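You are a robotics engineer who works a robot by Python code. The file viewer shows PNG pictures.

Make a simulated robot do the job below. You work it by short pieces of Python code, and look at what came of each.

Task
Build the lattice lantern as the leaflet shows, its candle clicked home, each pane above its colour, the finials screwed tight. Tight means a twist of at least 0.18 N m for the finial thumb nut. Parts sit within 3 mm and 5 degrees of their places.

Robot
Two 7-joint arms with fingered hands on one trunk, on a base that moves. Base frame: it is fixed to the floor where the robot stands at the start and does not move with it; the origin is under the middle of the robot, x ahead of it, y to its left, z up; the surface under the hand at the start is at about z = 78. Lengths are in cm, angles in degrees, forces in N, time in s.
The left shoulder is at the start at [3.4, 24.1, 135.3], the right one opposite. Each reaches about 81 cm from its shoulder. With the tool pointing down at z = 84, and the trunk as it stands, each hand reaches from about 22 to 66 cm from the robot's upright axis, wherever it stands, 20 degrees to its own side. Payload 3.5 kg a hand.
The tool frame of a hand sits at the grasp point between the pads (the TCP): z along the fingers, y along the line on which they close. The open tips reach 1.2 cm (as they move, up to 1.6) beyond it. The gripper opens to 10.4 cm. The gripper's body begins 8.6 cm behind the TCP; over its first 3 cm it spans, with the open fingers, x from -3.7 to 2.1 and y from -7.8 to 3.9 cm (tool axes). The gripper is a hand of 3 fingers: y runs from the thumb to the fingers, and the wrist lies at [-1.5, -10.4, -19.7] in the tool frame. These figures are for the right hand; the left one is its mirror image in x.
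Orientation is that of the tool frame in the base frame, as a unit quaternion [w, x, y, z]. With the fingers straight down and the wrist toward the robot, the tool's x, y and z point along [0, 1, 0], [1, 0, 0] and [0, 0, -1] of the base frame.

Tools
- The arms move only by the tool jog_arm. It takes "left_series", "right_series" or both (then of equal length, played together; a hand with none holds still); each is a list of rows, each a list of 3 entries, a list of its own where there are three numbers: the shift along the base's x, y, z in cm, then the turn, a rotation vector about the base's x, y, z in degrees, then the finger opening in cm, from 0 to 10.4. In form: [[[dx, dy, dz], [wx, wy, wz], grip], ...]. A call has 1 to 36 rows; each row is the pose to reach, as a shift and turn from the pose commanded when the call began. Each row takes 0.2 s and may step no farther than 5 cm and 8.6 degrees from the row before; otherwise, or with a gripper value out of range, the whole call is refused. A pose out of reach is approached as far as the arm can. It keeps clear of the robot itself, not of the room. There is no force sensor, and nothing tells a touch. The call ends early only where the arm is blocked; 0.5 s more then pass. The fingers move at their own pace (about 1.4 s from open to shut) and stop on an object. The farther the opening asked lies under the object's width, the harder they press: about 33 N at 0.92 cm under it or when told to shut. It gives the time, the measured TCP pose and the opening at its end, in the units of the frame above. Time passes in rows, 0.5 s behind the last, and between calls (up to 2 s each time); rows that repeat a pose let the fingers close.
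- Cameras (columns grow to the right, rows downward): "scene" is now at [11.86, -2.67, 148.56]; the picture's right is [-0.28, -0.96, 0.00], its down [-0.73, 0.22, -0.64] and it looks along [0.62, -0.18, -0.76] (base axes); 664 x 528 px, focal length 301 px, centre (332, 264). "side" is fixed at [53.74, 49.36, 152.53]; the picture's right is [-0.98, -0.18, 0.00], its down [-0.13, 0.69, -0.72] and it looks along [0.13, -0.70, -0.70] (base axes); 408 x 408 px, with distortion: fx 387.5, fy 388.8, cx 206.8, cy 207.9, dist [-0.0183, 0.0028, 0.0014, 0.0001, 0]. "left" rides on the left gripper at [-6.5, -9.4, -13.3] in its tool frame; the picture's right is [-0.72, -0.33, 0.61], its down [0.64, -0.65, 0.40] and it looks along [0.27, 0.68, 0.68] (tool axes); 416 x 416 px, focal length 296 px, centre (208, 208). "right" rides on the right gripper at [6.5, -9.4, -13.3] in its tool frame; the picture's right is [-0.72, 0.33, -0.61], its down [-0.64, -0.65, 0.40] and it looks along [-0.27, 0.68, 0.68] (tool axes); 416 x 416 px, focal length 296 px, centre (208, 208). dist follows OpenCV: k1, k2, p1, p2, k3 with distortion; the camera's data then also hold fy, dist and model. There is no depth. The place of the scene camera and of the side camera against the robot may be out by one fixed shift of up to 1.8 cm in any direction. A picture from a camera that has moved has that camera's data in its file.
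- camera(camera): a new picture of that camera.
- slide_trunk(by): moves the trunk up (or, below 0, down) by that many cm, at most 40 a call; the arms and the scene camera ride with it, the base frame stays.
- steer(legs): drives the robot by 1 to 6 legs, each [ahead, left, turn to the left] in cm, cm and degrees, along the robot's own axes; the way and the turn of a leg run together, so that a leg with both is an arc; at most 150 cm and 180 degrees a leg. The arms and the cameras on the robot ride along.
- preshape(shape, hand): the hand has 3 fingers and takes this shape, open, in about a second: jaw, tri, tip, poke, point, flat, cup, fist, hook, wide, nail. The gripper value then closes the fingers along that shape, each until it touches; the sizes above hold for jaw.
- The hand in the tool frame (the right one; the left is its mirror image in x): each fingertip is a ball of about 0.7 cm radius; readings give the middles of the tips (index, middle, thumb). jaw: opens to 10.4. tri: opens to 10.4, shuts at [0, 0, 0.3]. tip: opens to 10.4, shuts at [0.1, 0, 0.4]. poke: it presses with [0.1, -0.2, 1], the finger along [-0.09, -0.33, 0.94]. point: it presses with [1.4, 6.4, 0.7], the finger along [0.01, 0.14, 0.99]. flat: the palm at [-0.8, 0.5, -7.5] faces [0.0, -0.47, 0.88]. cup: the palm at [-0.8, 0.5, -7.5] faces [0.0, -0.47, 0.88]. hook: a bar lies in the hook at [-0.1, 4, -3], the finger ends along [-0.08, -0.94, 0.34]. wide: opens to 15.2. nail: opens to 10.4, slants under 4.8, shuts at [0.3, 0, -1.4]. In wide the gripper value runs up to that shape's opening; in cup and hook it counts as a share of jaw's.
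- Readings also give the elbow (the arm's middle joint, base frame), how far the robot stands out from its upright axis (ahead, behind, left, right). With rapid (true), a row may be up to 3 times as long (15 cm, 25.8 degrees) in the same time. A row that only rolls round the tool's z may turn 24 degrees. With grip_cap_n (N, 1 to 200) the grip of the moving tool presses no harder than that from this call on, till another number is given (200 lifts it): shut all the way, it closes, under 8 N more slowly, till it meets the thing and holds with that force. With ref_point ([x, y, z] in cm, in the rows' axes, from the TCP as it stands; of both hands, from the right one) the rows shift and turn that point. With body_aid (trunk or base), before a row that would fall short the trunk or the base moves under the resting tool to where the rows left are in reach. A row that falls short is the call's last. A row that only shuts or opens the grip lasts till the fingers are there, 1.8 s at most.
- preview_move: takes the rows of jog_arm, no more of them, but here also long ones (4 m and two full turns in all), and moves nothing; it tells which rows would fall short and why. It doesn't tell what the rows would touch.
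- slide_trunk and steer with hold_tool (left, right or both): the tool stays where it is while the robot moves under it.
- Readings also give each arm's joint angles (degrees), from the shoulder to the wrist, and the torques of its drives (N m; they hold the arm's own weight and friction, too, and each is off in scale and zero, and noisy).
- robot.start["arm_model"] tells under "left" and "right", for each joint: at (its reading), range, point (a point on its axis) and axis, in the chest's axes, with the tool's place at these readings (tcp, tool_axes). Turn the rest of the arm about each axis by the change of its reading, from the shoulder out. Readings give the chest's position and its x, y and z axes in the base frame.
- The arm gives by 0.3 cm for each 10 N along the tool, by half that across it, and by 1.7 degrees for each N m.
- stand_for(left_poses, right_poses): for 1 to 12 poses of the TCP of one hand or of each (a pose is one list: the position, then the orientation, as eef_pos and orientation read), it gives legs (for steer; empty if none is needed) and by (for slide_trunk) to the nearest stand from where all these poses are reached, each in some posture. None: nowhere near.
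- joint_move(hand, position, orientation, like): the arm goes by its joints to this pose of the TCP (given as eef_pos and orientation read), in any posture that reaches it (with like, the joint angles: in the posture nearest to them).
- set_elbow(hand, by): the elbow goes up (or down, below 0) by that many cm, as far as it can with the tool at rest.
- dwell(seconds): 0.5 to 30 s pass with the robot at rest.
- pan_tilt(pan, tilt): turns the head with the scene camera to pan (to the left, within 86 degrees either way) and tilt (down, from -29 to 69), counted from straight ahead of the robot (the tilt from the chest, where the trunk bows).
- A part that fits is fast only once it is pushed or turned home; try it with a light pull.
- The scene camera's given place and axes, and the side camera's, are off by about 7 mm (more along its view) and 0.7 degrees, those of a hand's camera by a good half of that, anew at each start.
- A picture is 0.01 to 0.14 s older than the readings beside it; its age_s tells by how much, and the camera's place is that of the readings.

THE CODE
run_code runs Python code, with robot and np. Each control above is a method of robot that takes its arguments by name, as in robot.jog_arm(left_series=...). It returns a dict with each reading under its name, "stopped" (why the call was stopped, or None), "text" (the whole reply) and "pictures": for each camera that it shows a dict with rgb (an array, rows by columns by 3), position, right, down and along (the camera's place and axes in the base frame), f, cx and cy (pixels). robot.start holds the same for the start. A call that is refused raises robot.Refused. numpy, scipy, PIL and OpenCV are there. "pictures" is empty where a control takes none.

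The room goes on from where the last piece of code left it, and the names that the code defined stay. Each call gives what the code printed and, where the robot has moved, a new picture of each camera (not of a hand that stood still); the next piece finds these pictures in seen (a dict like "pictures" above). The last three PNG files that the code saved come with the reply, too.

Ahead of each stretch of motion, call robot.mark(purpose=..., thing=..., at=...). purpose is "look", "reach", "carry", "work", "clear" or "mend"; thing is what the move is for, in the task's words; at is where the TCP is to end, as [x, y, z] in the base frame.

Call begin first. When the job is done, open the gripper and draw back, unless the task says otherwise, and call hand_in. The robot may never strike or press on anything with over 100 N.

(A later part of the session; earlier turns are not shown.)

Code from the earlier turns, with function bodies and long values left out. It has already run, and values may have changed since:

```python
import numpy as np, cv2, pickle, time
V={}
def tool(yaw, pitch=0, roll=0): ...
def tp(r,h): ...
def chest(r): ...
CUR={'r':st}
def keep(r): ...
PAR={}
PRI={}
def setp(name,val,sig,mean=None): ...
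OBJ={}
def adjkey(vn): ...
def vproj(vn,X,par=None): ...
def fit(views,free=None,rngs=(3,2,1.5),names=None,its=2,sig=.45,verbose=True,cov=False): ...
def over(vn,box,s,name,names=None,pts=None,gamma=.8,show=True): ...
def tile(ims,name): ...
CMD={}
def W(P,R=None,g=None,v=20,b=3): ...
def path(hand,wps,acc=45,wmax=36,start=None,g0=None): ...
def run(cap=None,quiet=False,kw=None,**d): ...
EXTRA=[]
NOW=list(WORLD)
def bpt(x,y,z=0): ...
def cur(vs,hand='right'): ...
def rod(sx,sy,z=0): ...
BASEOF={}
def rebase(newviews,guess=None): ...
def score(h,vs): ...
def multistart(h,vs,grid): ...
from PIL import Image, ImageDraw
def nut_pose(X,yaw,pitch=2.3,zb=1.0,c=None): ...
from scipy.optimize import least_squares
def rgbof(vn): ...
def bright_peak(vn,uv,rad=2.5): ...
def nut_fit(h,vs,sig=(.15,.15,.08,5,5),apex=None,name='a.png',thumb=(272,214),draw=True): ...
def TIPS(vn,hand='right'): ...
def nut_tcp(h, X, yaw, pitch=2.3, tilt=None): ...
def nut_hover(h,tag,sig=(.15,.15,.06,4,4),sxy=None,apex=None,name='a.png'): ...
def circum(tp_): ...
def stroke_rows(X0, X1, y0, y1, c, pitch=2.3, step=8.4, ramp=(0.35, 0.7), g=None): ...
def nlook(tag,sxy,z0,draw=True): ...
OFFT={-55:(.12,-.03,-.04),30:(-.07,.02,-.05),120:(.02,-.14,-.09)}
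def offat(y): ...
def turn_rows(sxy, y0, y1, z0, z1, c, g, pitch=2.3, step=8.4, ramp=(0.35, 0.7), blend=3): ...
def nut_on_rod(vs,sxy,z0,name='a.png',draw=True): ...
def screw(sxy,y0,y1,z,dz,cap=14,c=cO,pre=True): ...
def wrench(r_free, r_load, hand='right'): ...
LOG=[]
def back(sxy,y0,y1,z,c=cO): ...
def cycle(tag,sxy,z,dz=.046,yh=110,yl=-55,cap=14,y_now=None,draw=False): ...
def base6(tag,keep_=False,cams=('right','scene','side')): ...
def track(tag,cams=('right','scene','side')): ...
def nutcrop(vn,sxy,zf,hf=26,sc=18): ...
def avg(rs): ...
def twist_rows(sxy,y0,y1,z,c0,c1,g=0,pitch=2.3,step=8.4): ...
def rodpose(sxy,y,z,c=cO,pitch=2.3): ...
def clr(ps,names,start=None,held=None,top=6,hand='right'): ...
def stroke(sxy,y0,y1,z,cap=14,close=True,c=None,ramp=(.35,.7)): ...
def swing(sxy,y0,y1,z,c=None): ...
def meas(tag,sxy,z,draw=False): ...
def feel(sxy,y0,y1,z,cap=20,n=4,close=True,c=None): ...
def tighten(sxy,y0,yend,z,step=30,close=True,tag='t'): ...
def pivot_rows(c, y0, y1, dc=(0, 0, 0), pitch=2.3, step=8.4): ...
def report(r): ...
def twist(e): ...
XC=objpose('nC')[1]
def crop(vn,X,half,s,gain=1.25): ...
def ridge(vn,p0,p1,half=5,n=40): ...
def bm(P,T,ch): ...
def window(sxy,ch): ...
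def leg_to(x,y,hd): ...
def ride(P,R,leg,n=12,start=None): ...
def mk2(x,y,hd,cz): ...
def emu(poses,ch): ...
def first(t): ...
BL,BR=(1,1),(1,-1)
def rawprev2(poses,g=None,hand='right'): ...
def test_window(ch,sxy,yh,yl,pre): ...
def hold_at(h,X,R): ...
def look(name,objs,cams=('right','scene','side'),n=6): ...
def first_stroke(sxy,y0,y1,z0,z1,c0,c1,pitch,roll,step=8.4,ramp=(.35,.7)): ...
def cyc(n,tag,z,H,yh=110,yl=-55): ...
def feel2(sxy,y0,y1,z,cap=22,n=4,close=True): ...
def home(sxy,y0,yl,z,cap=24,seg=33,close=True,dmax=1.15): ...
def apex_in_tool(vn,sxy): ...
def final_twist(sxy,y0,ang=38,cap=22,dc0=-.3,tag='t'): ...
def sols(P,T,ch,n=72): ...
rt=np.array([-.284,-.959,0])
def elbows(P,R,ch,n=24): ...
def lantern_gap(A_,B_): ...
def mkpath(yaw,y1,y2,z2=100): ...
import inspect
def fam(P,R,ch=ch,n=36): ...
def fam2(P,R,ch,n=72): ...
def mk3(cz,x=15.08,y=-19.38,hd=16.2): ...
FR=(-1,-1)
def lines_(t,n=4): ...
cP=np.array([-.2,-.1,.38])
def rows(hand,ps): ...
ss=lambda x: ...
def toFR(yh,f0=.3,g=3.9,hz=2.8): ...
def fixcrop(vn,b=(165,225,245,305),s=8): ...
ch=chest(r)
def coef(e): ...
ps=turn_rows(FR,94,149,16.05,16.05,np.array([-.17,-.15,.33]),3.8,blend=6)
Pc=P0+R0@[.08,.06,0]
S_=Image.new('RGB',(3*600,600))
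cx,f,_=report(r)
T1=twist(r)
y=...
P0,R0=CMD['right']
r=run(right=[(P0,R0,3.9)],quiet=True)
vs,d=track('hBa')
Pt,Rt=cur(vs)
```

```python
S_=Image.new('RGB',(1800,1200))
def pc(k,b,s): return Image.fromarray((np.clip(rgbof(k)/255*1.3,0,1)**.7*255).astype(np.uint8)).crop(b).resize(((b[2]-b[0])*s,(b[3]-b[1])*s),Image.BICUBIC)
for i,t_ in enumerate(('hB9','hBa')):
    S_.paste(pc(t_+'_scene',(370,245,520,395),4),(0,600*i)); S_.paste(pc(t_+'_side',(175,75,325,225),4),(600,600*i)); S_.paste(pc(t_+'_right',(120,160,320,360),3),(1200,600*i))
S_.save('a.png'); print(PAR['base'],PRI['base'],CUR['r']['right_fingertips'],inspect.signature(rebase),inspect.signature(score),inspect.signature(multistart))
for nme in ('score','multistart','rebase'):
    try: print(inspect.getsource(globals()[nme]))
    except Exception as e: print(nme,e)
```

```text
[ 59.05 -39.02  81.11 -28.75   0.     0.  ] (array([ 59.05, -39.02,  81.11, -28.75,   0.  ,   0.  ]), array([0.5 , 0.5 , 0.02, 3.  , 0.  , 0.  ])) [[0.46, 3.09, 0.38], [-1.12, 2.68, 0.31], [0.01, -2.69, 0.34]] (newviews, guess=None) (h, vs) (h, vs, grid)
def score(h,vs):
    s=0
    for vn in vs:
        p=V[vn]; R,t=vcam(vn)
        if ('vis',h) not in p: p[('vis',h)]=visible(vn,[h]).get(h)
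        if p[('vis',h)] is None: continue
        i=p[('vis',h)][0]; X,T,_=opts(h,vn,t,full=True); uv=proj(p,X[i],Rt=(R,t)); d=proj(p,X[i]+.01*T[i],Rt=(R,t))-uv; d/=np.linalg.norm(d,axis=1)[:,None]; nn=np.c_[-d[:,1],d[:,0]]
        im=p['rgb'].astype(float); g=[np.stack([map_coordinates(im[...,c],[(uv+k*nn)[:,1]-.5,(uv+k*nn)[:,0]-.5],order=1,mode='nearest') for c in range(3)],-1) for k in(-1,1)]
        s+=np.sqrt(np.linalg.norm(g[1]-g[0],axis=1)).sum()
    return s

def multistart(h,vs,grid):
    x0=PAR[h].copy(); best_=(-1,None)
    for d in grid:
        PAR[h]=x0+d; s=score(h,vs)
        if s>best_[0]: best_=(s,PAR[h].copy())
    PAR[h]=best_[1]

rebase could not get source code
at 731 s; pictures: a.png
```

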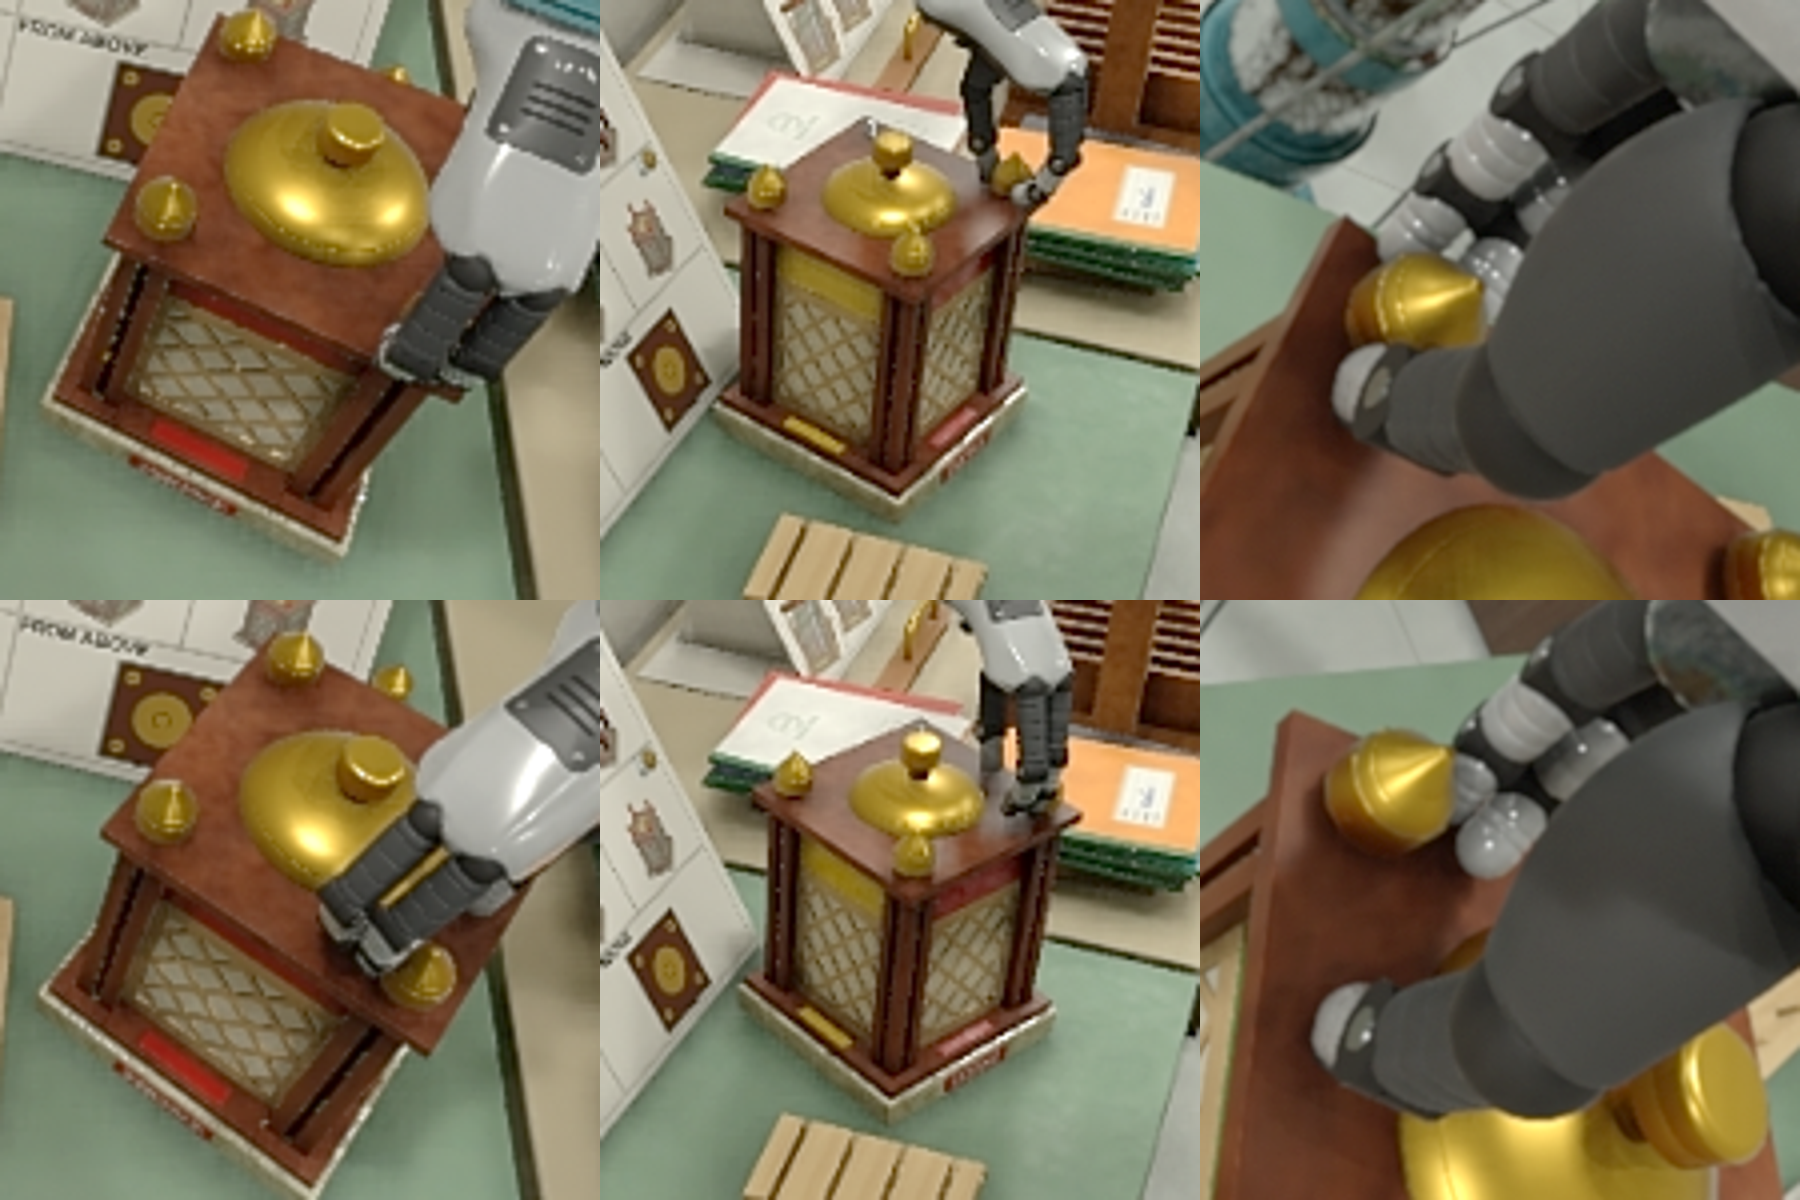

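```python
vs=['hBa_right','hBa_scene','hBa_side']
bOLD=np.array([59.15,-39.10,81.11,-29.0,0,0]); bcur=PAR['base'].copy(); prB=PRI['base']
ob=[('hBa_side',(5.79,5.79,19.1),(224.25,113)),('hBa_side',(-5.79,5.79,19.1),(253.75,133)),('hBa_side',(0,0,20.3),(255.25,110)),
    ('hBa_scene',(5.79,5.79,19.1),(370+300/4,245+33/4)),('hBa_scene',(-5.79,5.79,19.1),(370+176/4,245+183/4)),('hBa_scene',(-5.79,-5.79,19.1),(370+440/4,245+348/4)),('hBa_scene',(0,0,20.3),(370+373/4,245+157/4)),
    ('hBa_right',(-5.79,-5.79,19.1),(120+253/3,160+152/3))]
for k in vs[:2]: PAR[adjkey(k)]=PRI[adjkey(k)][0].copy()
def res(x):
    PAR['base']=np.array([x[0],x[1],81.11,x[2],0,0]); return np.concatenate([np.ravel(vproj(v,bpt(*p)))-uv for v,p,uv in ob])
s=least_squares(res,[58,-40,-38]); print(s.x.round(2),res(s.x).round(1))
for v in vs:
    for k in [k for k in V[v] if isinstance(k,tuple)]: del V[v][k]
g=PAR['base'].copy(); print(V[vs[0]].keys(),[k for k in OBJ if OBJ[k]['frame']=='b'][:30])
PAR['base']=bcur; rebase(vs,g); print(PAR['base'],PRI['base'],{k:v for k,v in BASEOF.items() if k.startswith('hB')})
ims=[over('hBa_scene',(370,245,520,395),6,None),over('hBa_side',(175,75,325,225),6,None)]; tile(ims,'a.png'); over('hBa_right',(60,160,316,416),4,'b.png')
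```

```text
[ 57.35 -39.18 -40.74] [-0.4  0.   0.8 -0.6  0.4  0.8  1.2  0.3 -0.2  1.4 -1.   1.   0.   1.   0.5  1.2]
dict_keys(['position', 'right', 'down', 'along', 'f', 'cx', 'cy', 'age_s', 'rgb', 'cam', 'r', 'fine', 'sp']) ['candB', 'chimB', 'Q_BR', 'Q_BL', 'chimB0', 'Q_BR0', 'Q_BL0', 'Q_FR', 'Q_FL', 'LB', 'LR', 'LL', 'LF', 'PB', 'PF', 'PL', 'PR', 'RF', 'NA', 'NB', 'ND']
[ 57.35 -39.18  81.11 -40.74   0.     0.  ] (array([ 57.35, -39.18,  81.11, -40.74,   0.  ,   0.  ]), array([0.5 , 0.5 , 0.02, 3.  , 0.  , 0.  ])) {'hB2_right': 'base12', 'hB2_scene': 'base12', 'hB2_side': 'base12', 'hB3_right': 'base12', 'hB3_scene': 'base12', 'hB3_side': 'base12', 'hB4_right': 'base13', 'hB4_scene': 'base13', 'hB4_side': 'base13', 'hB5_right': 'base13', 'hB5_scene': 'base13', 'hB5_side': 'base13', 'hB6_right': 'base13', 'hB6_scene': 'base13', 'hB6_side': 'base13', 'hB7_right': 'base13', 'hB7_scene': 'base13', 'hB7_side': 'base13', 'hB8_right': 'base13', 'hB8_scene': 'base13', 'hB8_side': 'base13', 'hB9_right': 'base13', 'hB9_scene': 'base13', 'hB9_side': 'base13'}
at 731 s; pictures: a.png, b.png
```

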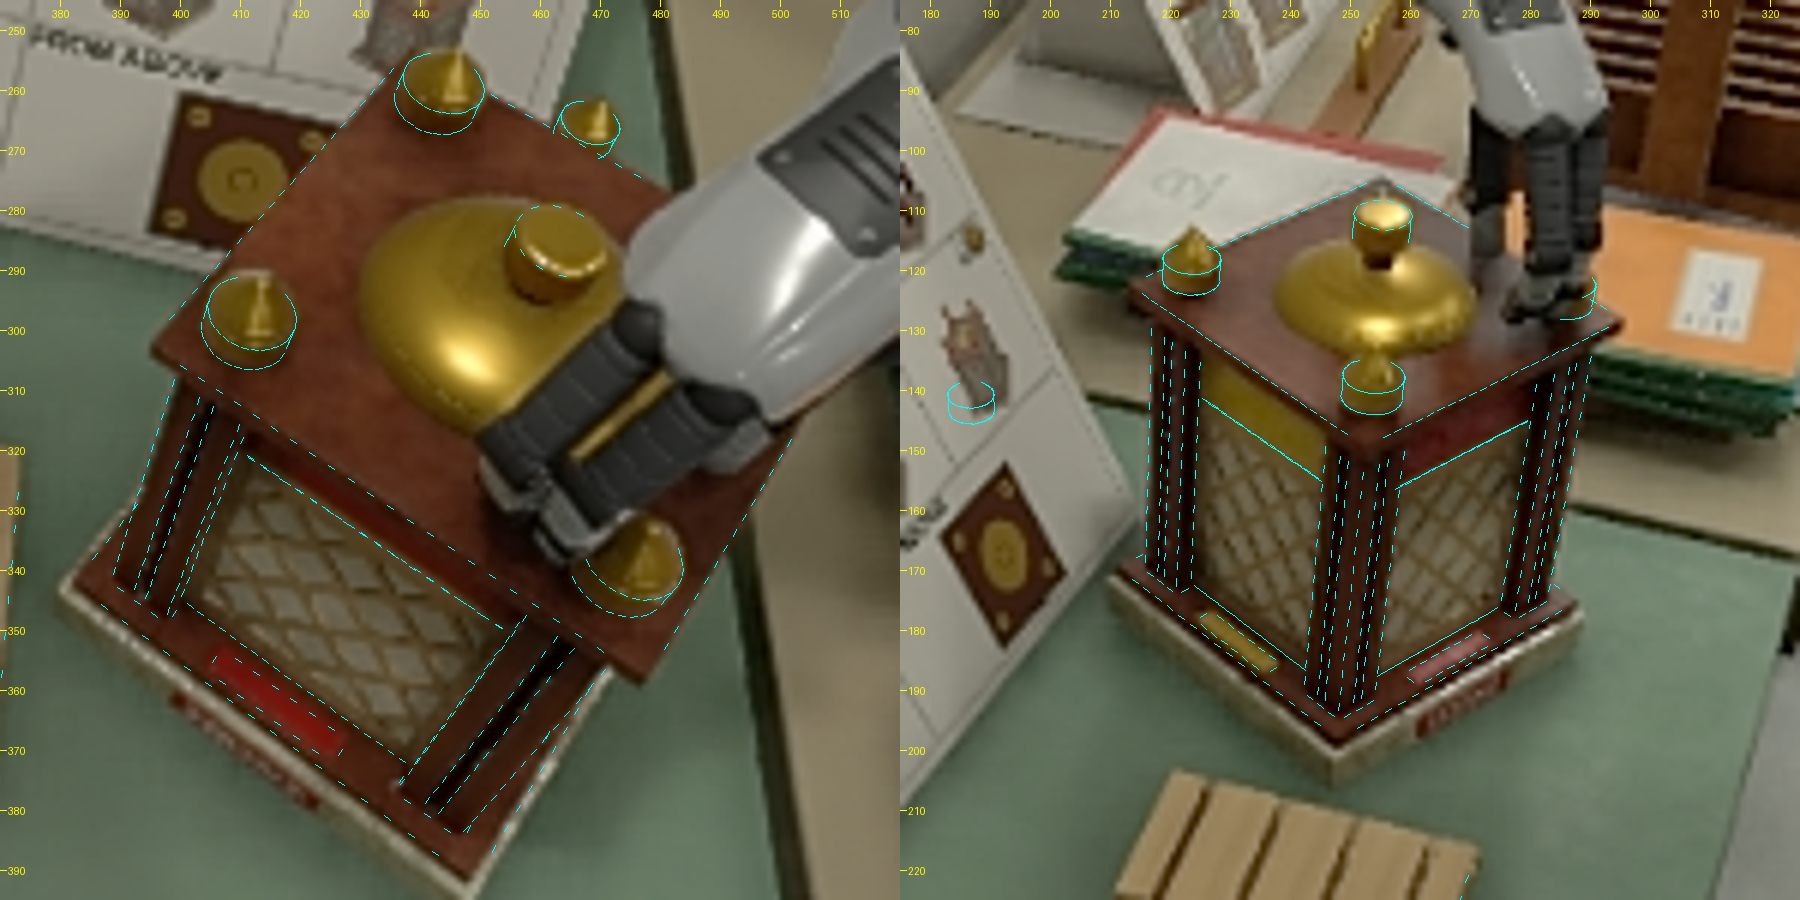

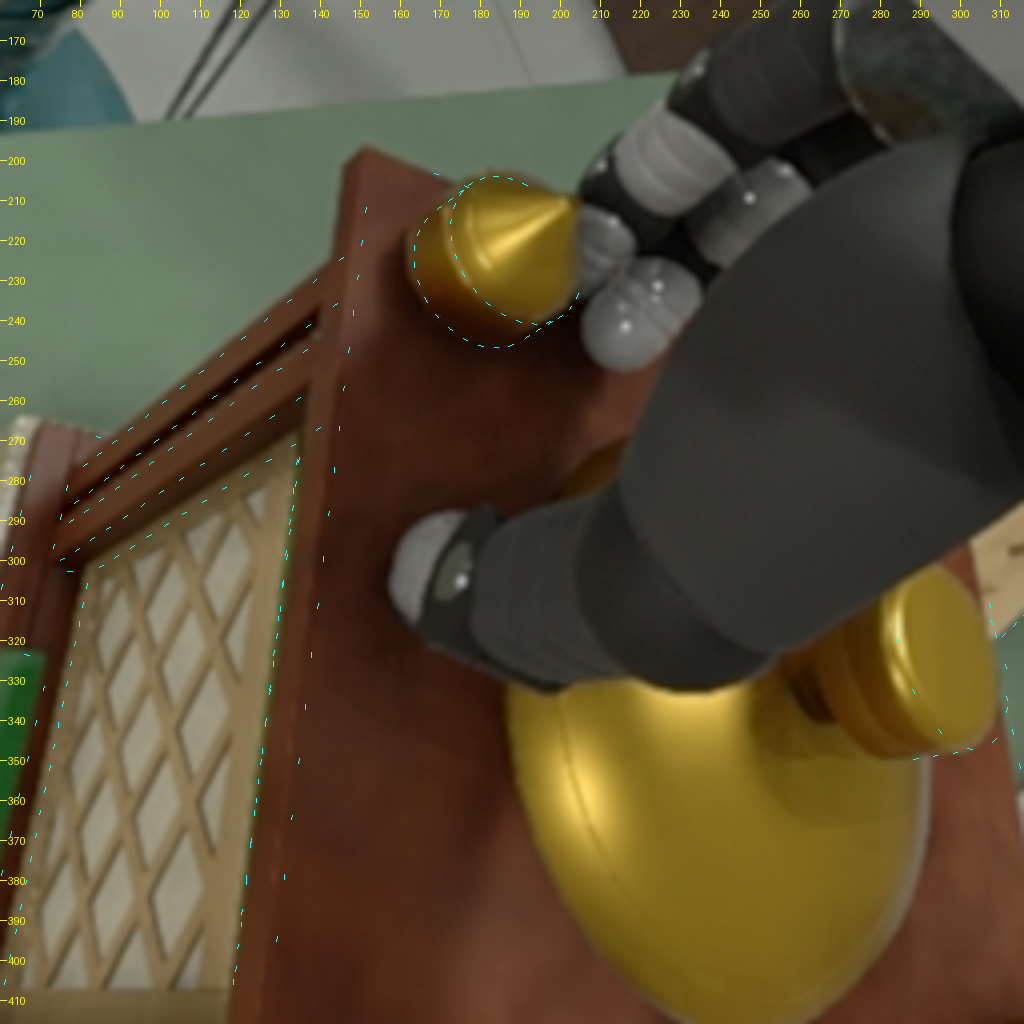

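```python
def refit(vs):
    b0=PAR['base'].copy(); PRI['base']=(b0.copy(),np.array([1,1,1e-4,4,1e-4,1e-4]))
    fit(vs,free=lambda k:k=='base' or k.startswith('adj'),rngs=(4,2.5,1.5,1.2),verbose=False); PRI['base']=(PAR['base'].copy(),np.array([.5,.5,.02,3,0,0])); print(PAR['base'].round(2))
setp(adjkey(vs[0]),[-.15,.02,0,0,0,0],[.12,.12,.06,.09,.09,.1]); refit(vs)
Pt,Rt=cur(vs); print('B in tool',(Rt.T@(rod(*FR,17.05)-Pt)).round(2),'true-cmd',Pt-CMD['right'][0],[rod(*s_).round(1) for s_ in (FR,BR,BL,(-1,1))])
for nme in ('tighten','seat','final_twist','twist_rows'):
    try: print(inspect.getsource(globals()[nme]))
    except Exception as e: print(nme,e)
for e in LOG:
    if 'right_joint angles' in e and e['time'] in(391.7,525.7,530.3,516.9,682.7,691.3,700.9,715.7,719.1,726.3,726.4,726.2): print(e['time'],e['right_width'],e['right_fingertips'])
import linecache
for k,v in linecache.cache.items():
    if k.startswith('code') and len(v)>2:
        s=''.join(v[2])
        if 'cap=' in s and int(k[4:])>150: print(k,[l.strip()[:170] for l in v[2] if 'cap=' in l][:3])
```

```text
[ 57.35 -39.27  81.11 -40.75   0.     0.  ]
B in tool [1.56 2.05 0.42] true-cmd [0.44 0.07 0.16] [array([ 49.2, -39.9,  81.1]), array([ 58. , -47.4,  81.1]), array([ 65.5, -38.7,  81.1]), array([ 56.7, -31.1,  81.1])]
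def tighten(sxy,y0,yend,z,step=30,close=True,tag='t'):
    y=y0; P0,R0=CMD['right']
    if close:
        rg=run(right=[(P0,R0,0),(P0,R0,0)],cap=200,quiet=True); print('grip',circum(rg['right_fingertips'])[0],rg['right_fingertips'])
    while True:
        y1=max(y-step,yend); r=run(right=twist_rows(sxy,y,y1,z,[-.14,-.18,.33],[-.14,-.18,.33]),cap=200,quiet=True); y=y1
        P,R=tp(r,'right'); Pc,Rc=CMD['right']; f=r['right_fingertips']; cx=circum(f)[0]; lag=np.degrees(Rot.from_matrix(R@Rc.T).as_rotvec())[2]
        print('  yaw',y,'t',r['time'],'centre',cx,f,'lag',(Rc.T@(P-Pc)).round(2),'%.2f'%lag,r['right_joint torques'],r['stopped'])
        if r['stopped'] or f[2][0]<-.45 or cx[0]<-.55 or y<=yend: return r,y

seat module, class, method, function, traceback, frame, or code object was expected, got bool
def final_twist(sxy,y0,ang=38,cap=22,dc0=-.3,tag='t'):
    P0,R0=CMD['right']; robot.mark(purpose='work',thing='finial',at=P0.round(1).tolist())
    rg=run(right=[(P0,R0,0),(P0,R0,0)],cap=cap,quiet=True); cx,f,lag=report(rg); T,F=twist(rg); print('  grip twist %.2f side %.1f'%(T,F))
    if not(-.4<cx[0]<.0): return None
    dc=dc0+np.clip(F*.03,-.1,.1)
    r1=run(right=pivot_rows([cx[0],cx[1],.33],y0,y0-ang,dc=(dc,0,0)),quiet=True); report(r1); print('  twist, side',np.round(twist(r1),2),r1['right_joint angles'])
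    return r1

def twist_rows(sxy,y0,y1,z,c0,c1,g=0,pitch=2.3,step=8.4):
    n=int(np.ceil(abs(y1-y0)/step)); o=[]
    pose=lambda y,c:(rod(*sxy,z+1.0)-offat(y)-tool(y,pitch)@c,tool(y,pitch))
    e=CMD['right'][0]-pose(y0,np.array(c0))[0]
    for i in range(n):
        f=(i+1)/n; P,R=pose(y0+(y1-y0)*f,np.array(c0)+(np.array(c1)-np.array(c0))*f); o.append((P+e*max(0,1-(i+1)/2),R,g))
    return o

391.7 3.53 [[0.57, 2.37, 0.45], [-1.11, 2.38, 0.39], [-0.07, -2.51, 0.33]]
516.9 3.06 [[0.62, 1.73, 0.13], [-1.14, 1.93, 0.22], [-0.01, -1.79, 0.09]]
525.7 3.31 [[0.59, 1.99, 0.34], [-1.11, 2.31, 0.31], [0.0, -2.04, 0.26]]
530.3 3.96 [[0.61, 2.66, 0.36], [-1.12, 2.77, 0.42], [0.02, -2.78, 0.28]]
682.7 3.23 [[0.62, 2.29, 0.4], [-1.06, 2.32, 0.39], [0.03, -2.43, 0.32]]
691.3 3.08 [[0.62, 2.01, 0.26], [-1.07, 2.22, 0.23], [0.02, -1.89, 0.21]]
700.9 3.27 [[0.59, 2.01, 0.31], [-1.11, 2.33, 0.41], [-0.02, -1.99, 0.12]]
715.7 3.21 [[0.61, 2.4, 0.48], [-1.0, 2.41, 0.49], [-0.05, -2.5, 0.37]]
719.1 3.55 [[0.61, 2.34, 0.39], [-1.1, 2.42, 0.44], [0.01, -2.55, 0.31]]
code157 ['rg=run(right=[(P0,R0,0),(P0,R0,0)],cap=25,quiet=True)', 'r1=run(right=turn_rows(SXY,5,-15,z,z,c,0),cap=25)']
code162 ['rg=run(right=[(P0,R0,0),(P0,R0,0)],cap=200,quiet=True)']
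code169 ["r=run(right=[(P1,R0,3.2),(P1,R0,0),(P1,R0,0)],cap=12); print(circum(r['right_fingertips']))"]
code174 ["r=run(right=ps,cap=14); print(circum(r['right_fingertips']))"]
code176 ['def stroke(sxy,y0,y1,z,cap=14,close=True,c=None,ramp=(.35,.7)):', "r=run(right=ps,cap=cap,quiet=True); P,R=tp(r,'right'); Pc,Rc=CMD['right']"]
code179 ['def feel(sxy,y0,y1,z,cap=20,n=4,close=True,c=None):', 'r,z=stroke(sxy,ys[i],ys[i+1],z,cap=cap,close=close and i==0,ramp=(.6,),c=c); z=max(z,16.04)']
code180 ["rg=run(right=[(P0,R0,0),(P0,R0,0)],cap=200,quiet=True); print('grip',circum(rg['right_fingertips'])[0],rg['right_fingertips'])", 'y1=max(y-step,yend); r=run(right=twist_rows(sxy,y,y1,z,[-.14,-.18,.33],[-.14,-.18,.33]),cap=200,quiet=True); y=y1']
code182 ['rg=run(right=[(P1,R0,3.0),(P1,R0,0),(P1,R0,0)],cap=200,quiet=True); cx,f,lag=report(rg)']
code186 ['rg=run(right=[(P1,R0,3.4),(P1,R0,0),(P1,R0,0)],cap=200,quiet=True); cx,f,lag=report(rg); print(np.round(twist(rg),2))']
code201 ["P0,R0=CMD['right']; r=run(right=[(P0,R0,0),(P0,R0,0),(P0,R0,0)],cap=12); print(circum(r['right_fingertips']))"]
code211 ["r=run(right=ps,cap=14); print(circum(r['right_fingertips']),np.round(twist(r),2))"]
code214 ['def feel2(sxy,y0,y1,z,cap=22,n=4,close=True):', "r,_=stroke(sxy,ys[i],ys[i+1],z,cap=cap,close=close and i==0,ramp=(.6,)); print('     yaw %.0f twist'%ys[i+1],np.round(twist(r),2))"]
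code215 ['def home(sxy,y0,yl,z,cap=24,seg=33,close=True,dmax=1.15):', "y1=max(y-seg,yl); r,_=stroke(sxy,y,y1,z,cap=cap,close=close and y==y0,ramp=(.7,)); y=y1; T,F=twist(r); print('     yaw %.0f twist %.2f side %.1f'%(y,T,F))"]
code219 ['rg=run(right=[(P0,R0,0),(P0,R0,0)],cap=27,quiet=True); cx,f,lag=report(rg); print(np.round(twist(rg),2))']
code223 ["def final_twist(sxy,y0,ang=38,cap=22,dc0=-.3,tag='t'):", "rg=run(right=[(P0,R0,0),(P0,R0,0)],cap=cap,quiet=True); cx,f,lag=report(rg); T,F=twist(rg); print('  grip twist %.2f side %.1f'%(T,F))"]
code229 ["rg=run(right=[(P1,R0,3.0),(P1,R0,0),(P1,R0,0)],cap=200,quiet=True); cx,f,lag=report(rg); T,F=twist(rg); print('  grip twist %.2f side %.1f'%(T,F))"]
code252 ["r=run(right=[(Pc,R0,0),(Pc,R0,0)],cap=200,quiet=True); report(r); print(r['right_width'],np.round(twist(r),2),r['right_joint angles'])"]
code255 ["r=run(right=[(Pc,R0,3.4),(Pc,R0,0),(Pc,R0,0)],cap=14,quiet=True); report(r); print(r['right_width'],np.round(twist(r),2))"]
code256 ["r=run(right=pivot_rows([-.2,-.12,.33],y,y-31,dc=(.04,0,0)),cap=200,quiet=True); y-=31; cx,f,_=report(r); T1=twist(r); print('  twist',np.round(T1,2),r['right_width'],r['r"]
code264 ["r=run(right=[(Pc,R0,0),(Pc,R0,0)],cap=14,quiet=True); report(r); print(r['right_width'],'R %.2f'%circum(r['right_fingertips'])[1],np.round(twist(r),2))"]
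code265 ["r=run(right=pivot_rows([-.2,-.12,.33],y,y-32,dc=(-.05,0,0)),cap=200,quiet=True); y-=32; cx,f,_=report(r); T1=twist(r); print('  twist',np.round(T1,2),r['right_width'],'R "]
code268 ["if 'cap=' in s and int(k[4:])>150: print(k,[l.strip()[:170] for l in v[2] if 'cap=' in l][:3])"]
at 731 s; pictures: none, as the robot has not moved
```

```python
P0,R0=CMD['right']; ex,ey=R0[:,0],np.r_[R0[:2,1]/np.linalg.norm(R0[:2,1]),0]
ps=[(P0+ex*a+ey*b+[0,0,h],R0,g) for a,b,h,g in [(-.35,.2,.05,4.3),(-.6,.7,.1,4.3),(-.55,1.25,.15,4.3),(-.1,1.65,.15,4.3),(.6,1.8,.15,4.0),(1.1,1.6,.15,3.6)]]
P=ps[-1][0].copy(); u=lambda a:np.array([np.cos(np.radians(a)),np.sin(np.radians(a)),0])
for a,s_ in [(290,.5),(285,.6),(278,.6),(277,.6),(279,.6),(282,.6),(285,.5),(287,.3)]:
    P=P+u(a)*s_; ps.append((P.copy(),R0,3.6))
print(first(robot.preview_move(right_series=rows('right',ps))['text']))
robot.mark(purpose='mend',thing='lantern',at=[float(x) for x in P.round(1)])
r=run(right=ps,quiet=True); report(r); print(r['right_width'],r['right_joint angles'])
def relocate(tag,b_guess):
    vs=look(tag,NOW); b0=PAR['base'].copy(); best_=(-1,None); nm_=['base','RF','Q_FL','Q_BL','Q_FR','NA','ND']
    for dy in np.arange(-9,9.1,1.5):
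        for dx_ in np.arange(-1.2,1.3,.4):
            for dy_ in np.arange(-1.6,1.7,.4):
                PAR['base']=b_guess+[dx_,dy_,0,dy,0,0]
                if best_[1] is None: 
                    sv=PAR['base'].copy(); PAR['base']=b_guess.copy(); [score(h,vs[1:]) for h in ('base','RF')]; PAR['base']=sv
                s=sum(score(h,vs[1:]) for h in ('base','RF'))
                if s>best_[0]: best_=(s,PAR['base'].copy())
    PAR['base']=b0; rebase(vs,best_[1]); print('grid',best_[1].round(2)); refit(vs)
    tile([over(vs[1],(370,245,520,395),6,None),over(vs[2],(175,75,325,225),6,None)],'a.png'); return vs
vs=relocate('hBb',np.array([57.5,-39.9,81.11,-27,0,0])); Pt,Rt=cur(vs); print('B in tool',(Rt.T@(rod(*FR,17.05)-Pt)).round(2),'true-cmd',Pt-CMD['right'][0])
```

```text
every row is in reach
  t 734.4 centre [-0.1   0.12] [[0.75, 2.65, 0.35], [-1.11, 2.59, 0.38], [0.01, -2.54, 0.31]] lag [ 0.36  0.4  -0.22] 0.19 [5.7, 11.4, 6.46, -1.9, -1.78, 0.38, -0.3] None
3.54 [-25.0, 86.5, 6.1, 116.7, 119.0, -65.4, -89.2]
fine right [ 49.86 -44.31  98.56] -cmd [-0.41  0.06  0.06] [0.19 0.57 0.33]
grid [ 57.1  -40.7   81.11 -28.5    0.     0.  ]
[ 57.02 -40.81  81.11 -28.63   0.     0.  ]
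B in tool [-0.03  1.38  0.52] true-cmd [-0.48 -0.    0.12]
at 735 s; pictures: scene, right, side, a.png
```

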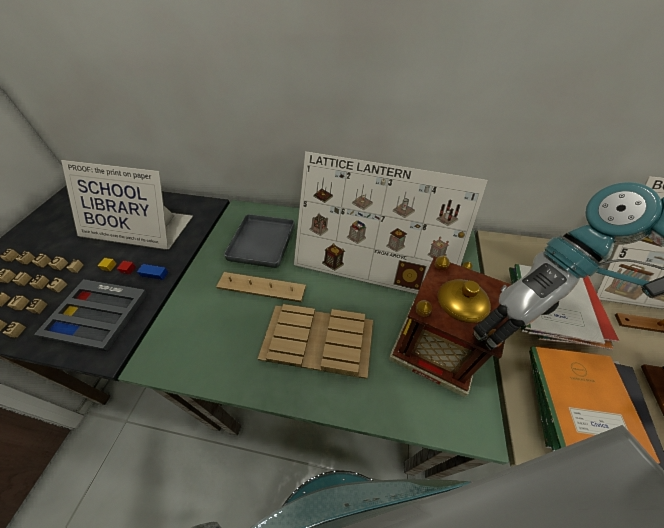

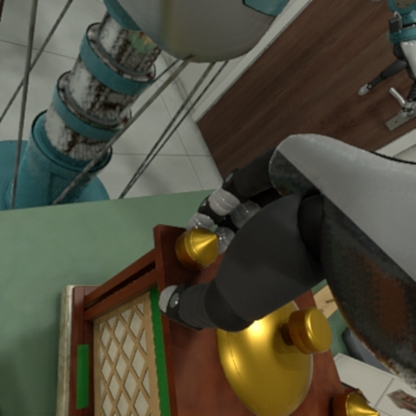

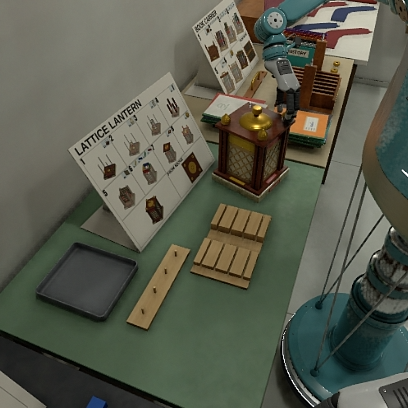

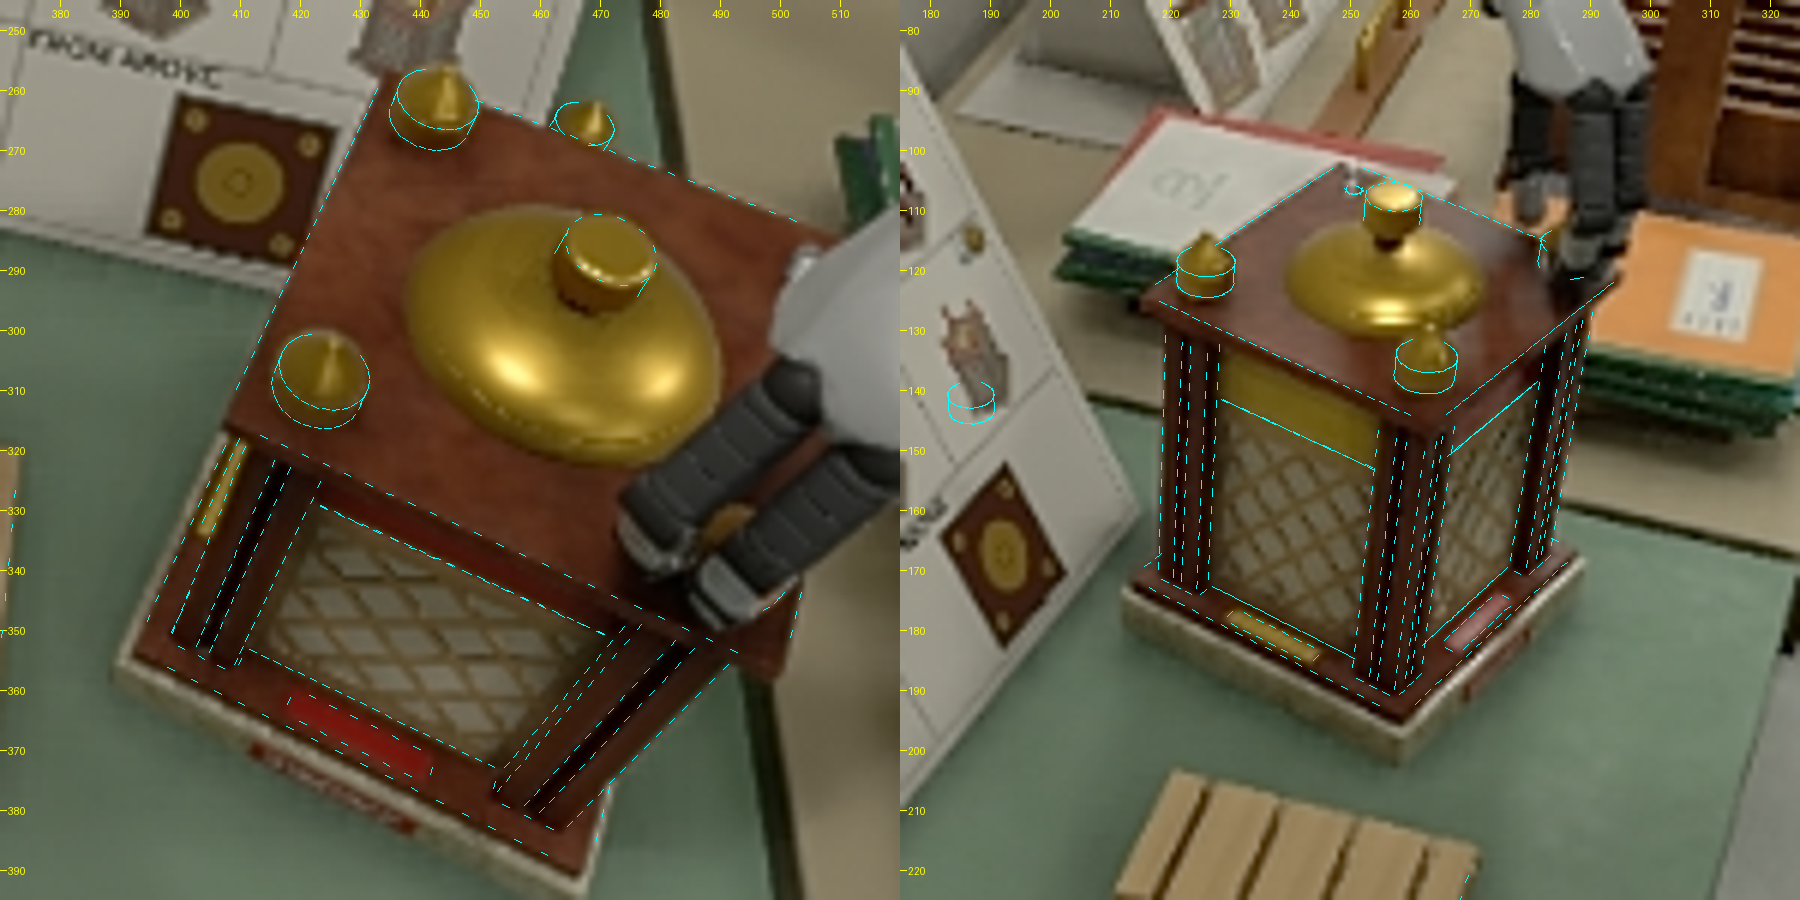

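```python
OFFT.clear(); OFFT.update({94:(-.1,-.21,.12),125:(-.1,-.2,.15),150:(-.01,-.15,.16)})
P0,R0=CMD['right']; ps=turn_rows(FR,117,149,16.05,16.05,np.array([-.1,-.17,.33]),3.8,blend=3); ps[-1]=(ps[-1][0],ps[-1][1],3.3)
print([np.round(R.T@(rod(*FR,17.05)-P),2).tolist() for P,R,g in ps])
t_=first(rawprev2([p[:2] for p in ps]+[rodpose(FR,y,16.05) for y in (125,100,80)])); print(t_); assert 'every' in t_
robot.mark(purpose='reach',thing='finial',at=[float(x) for x in ps[-1][0].round(1)])
r=run(right=ps,quiet=True); print(r['stopped'],r['right_joint angles'],r['right_fingertips'],np.round(twist(r),2))
vs,d=track('hBc'); Pt,Rt=cur(vs); print('rod in tool',(Rt.T@(rod(*FR,17.05)-Pt)).round(2)); print(apex_in_tool(vs[0],FR))
def cmp3(ks,name='a.png'):
    S_=Image.new('RGB',(len(ks)*640,640))
    for i,k in enumerate(ks):
        im=fixcrop(k,s=8); dr=ImageDraw.Draw(im); dr.text((4,4),k); dr.line([(0,(256-225)*8),(640,(256-225)*8)],fill=(0,255,255)); dr.line([((210-165)*8,0),((210-165)*8,640)],fill=(0,255,255)); S_.paste(im,(640*i,0))
    S_.save(name)
cmp3(['hB8_right','hB9_right','hBc_right'])
print([(e['time'],e['right_fingertips']) for e in LOG if e.get('time') in (572.8,585.1,597.5,634.3,646.4,658.9,672.9)])
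```

```text
[[0.25, 0.99, 0.33], [0.11, 0.37, 0.25], [0.08, -0.25, 0.17], [0.06, -0.24, 0.17], [0.04, -0.23, 0.17], [0.04, -0.23, 0.17]]
every row is in reach
None [-50.2, 113.5, 20.3, 114.8, 133.4, -62.6, -117.8] [[0.59, 2.43, 0.42], [-1.1, 2.32, 0.45], [0.01, -2.42, 0.35]] [-0.06  0.07]
fine right [ 49.05 -43.09  98.56] -cmd [ 0.06 -0.12  0.23] [ 0.07 -0.02  0.09]
  lantern [ 57.05 -40.85 -27.83] shift [ 0.03 -0.04  0.8 ] true-cmd [ 0.07 -0.21  0.15]
rod in tool [-0.   -0.2   0.32]
(array([208.1, 255.4]), array([ 0.13, -0.39,  0.31]))
Traceback (most recent call last):
  File "code270", line 14, in <module>
    print([(e['time'],e['right_fingertips']) for e in LOG if e.get('time') in (572.8,585.1,597.5,634.3,646.4,658.9,672.9)])
                                                             ^^^^^
AttributeError: 'tuple' object has no attribute 'get'
at 736 s; pictures: scene, right, side, a.png
```

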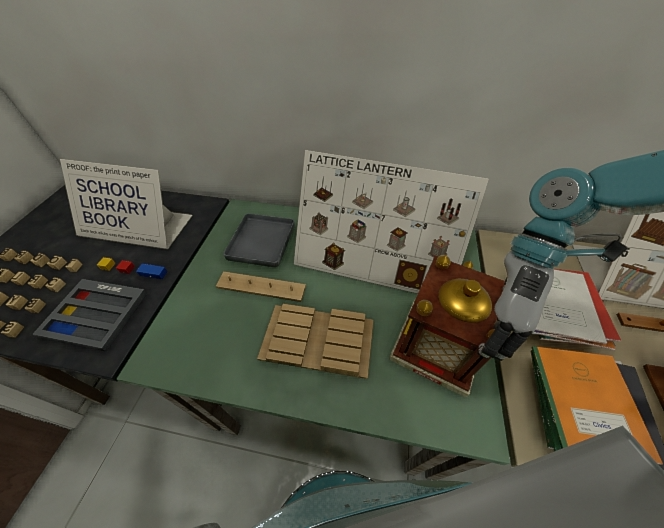

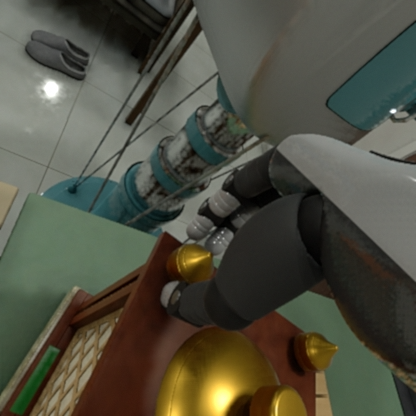

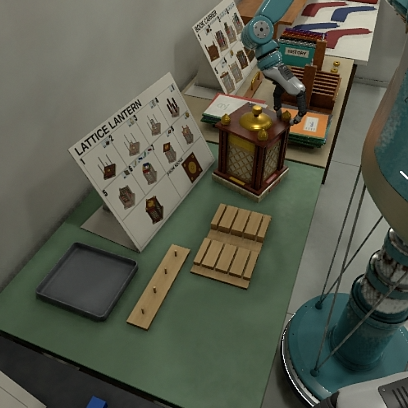

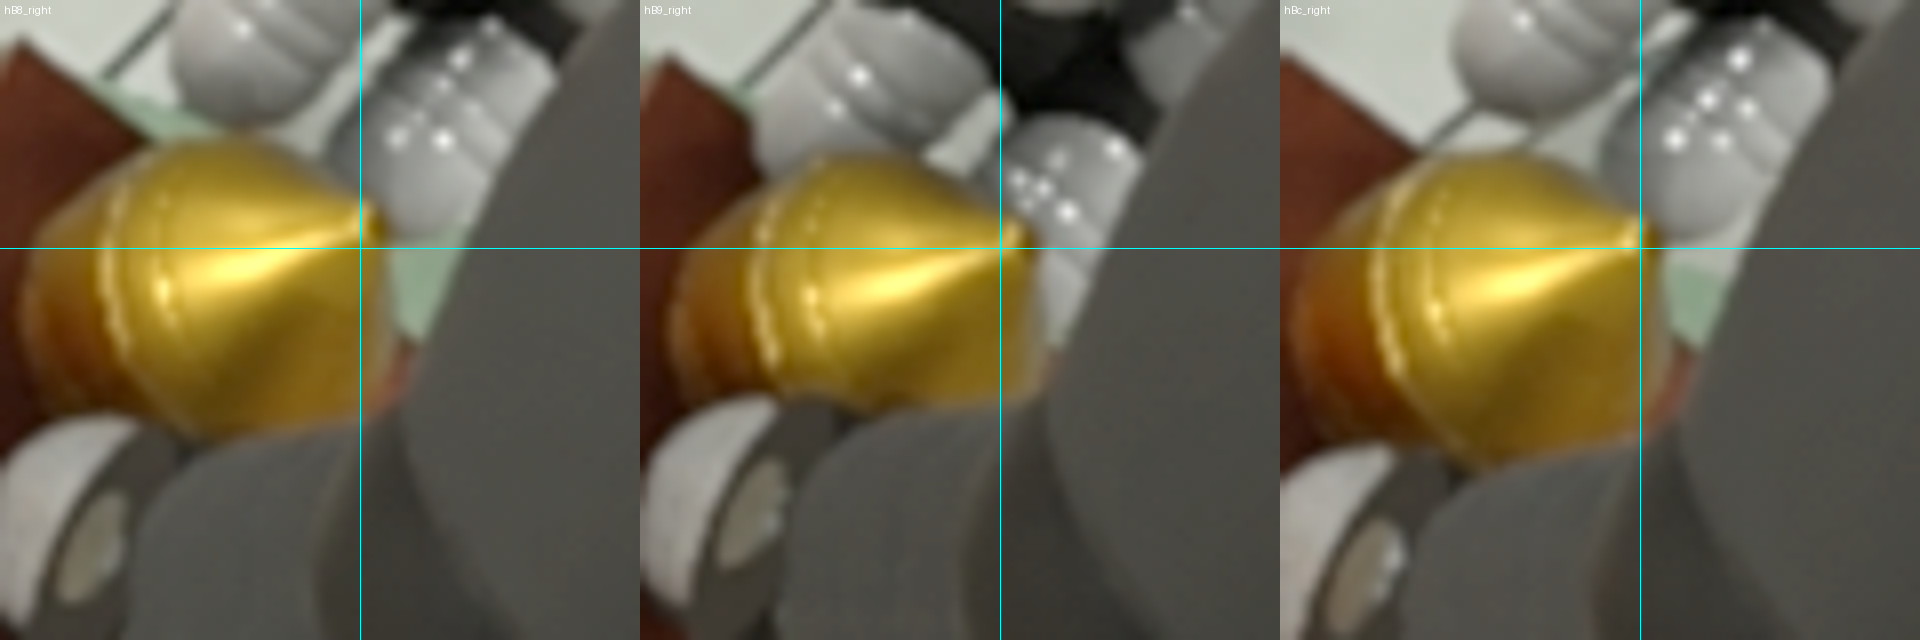

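```python
def gread(r,tag=''):
    f=r['right_fingertips']; c,rad=circum(f); T,F=twist(r); P,R=tp(r,'right'); Pc,Rc=CMD['right']
    print(tag,'t',r['time'],'centre',c.round(2),'R %.2f w %.2f'%(rad,r['right_width']),f,'T %.2f side %.1f'%(T,F),'lag',(Rc.T@(P-Pc)).round(2),'J6',r['right_joint angles'][5],r['stopped']); return c,rad,f,T,F
def letgo(F,g=3.9):
    P0,R0=CMD['right']; P=P0+R0@[float(np.clip(-F/13,-.8,.8)),0,0]; robot.mark(purpose='clear',thing='finial',at=[float(x) for x in P.round(1)])
    r=run(right=[(P,R0,g),(P,R0,g)],quiet=True); gread(r,'open'); return r
def flick(y,shift,cap=30,first_=23,more=14,nmax=3):
    P0,R0=CMD['right']; Pc=P0+R0@np.array(shift,float); robot.mark(purpose='work',thing='finial',at=[float(x) for x in Pc.round(1)])
    r=run(right=[(Pc,R0,0),(Pc,R0,0)],cap=cap,quiet=True); c,rad,f,T,F=gread(r,'grip'); Ts=[]
    if rad>1.54 and -.33<c[0]<.15 and abs(F)<5:
        a=first_
        for i in range(nmax):
            r=run(right=pivot_rows([c[0],c[1],.33],y,y-a,step=25),kw=dict(rapid=True),quiet=True); y-=a; c,rad,f,T,F=gread(r,'flick'); Ts.append(T+.008*F)
            if r['stopped'] or Ts[-1]>.27 or c[0]<-.62 or c[0]>.15 or f[2][0]<-.85 or f[0][1]<c[1]+.85 or rad<1.45 or abs(F)>9: break
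            a=more if f[2][0]<-.3 else first_
    letgo(F); return y,Ts
y,Ts=flick(149,[.05,-.08,0]); print(y,np.round(Ts,2))
vs,d=track('hBd'); Pt,Rt=cur(vs); print('rod in tool',(Rt.T@(rod(*FR,17.05)-Pt)).round(2)); print(apex_in_tool(vs[0],FR))
```

```text
grip t 737.7 centre [-0.14 -0.19] R 1.69 w 1.38 [[0.78, 1.22, 0.37], [-1.21, 1.11, 0.35], [0.03, -1.87, 0.32]] T 0.02 side -1.0 lag [ 0.1  -0.03 -0.32] J6 -62.9 None
flick t 738.4 centre [-0.41 -0.2 ] R 1.54 w 1.10 [[0.47, 1.06, 0.37], [-1.09, 1.18, 0.42], [-0.72, -1.71, 0.18]] T 0.15 side -3.6 lag [ 0.31  0.07 -0.13] J6 -56.5 None
flick t 739.5 centre [-0.4 -0.2] R 1.50 w 0.96 [[0.65, 0.87, 0.4], [-1.05, 1.15, 0.37], [-0.72, -1.66, 0.21]] T 0.35 side -1.6 lag [ 0.21 -0.05 -0.12] J6 -66.1 None
open t 740.4 centre [-0.49 -0.17] R 2.08 w 2.22 [[0.72, 1.53, 0.35], [-1.02, 1.85, 0.41], [-0.7, -2.24, 0.13]] T 0.03 side -0.5 lag [ 0.08 -0.07 -0.09] J6 -66.3 None
112 [0.12 0.34]
fine right [ 48.94 -43.09  98.44] -cmd [ 0.03 -0.19  0.11] [-0.15  0.21  0.02]
  lantern [ 57.05 -40.85 -27.83] shift [-0.01 -0.   -0.24] true-cmd [-0.07 -0.21  0.1 ]
rod in tool [-0.28 -0.3   0.26]
(array([211.7, 259.3]), array([-0.15, -0.47,  0.26]))
at 741 s; pictures: scene, right, side
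```

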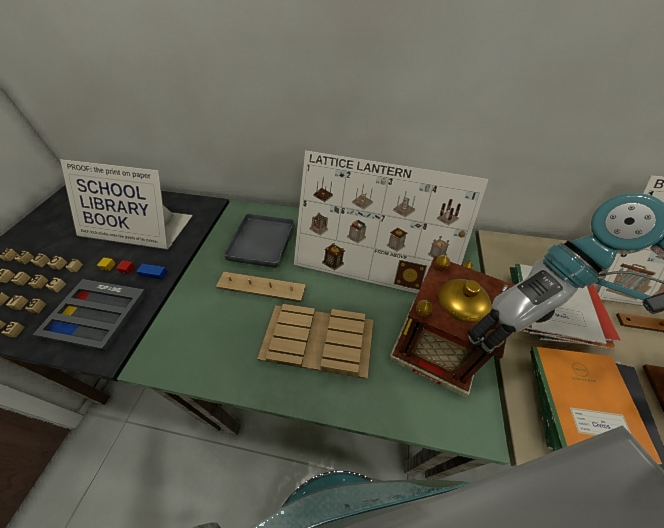

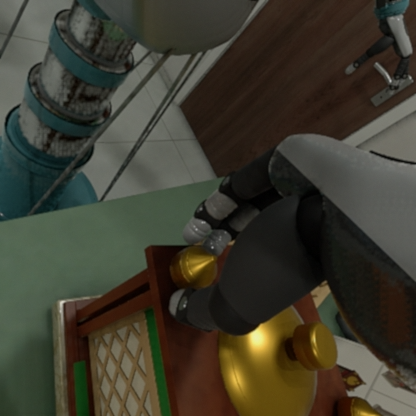

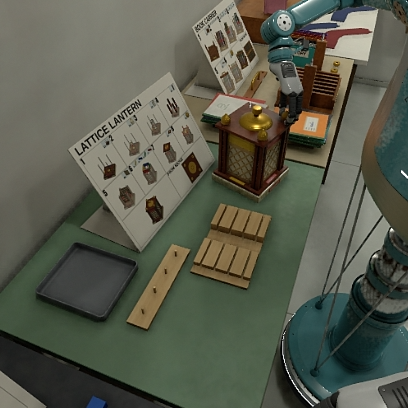

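```python
r=keep(robot.camera(camera='scene')); print(r['right_width'],r['right_fingertips'],r['right_joint angles'],r['right_elbow'],r['chest position'])
P0,R0=CMD['right']; print(rod(*BR),XC,rt,EXTRA.keys() if hasattr(EXTRA,'keys') else EXTRA)
def mkpath2(yaw,y1=80,via=(62,-51,104),via2=(74.5,-56.5,96),g=3.8):
    Pg,Rg=nut_pose(XC,yaw,c=cP)
    wps=[W(P0+[0,0,4.5],R0,3.9,v=10,b=2.5),W(list(via),tool(y1,2.3),g,v=20,b=4),W(list(via2),tool(yaw+8,2.3),g,v=20,b=4),W(Pg+rt*1.3+[0,0,8.5],Rg,g,v=18,b=3),W(Pg+[0,0,3.3],Rg,g,v=8)]
    return path('right',wps),Pg,Rg
ch=chest(r)
for yaw in (10,18,25,32):
    ps,Pg,Rg=mkpath2(yaw); print(yaw,len(ps),first(rawprev2([p[:2] for p in ps]+[(Pg,Rg)])),'margin',bm(Pg,Rg,ch).round(0)); clr(ps[3:]+[(Pg,Rg,3.4)],[n for n in NOW if n not in('nC','NB')])
print([(y,int(bm(*rodpose(BR,y,16.2),ch))) for y in (130,110,70,30,10,-10,-30,-55)])
for cz in (133,136): print(cz,[(y,int(bm(*rodpose(BR,y,16.2),mk3(cz)))) for y in (130,110,70,30,10,-10,-30,-55)])
```

```text
Traceback (most recent call last):
  File "code272", line 1, in <module>
    r=keep(robot.camera(camera='scene')); print(r['right_width'],r['right_fingertips'],r['right_joint angles'],r['right_elbow'],r['chest position'])
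                                                ~^^^^^^^^^^^^^^^
KeyError: 'right_width'
at 741 s; pictures: none, as the robot has not moved
```

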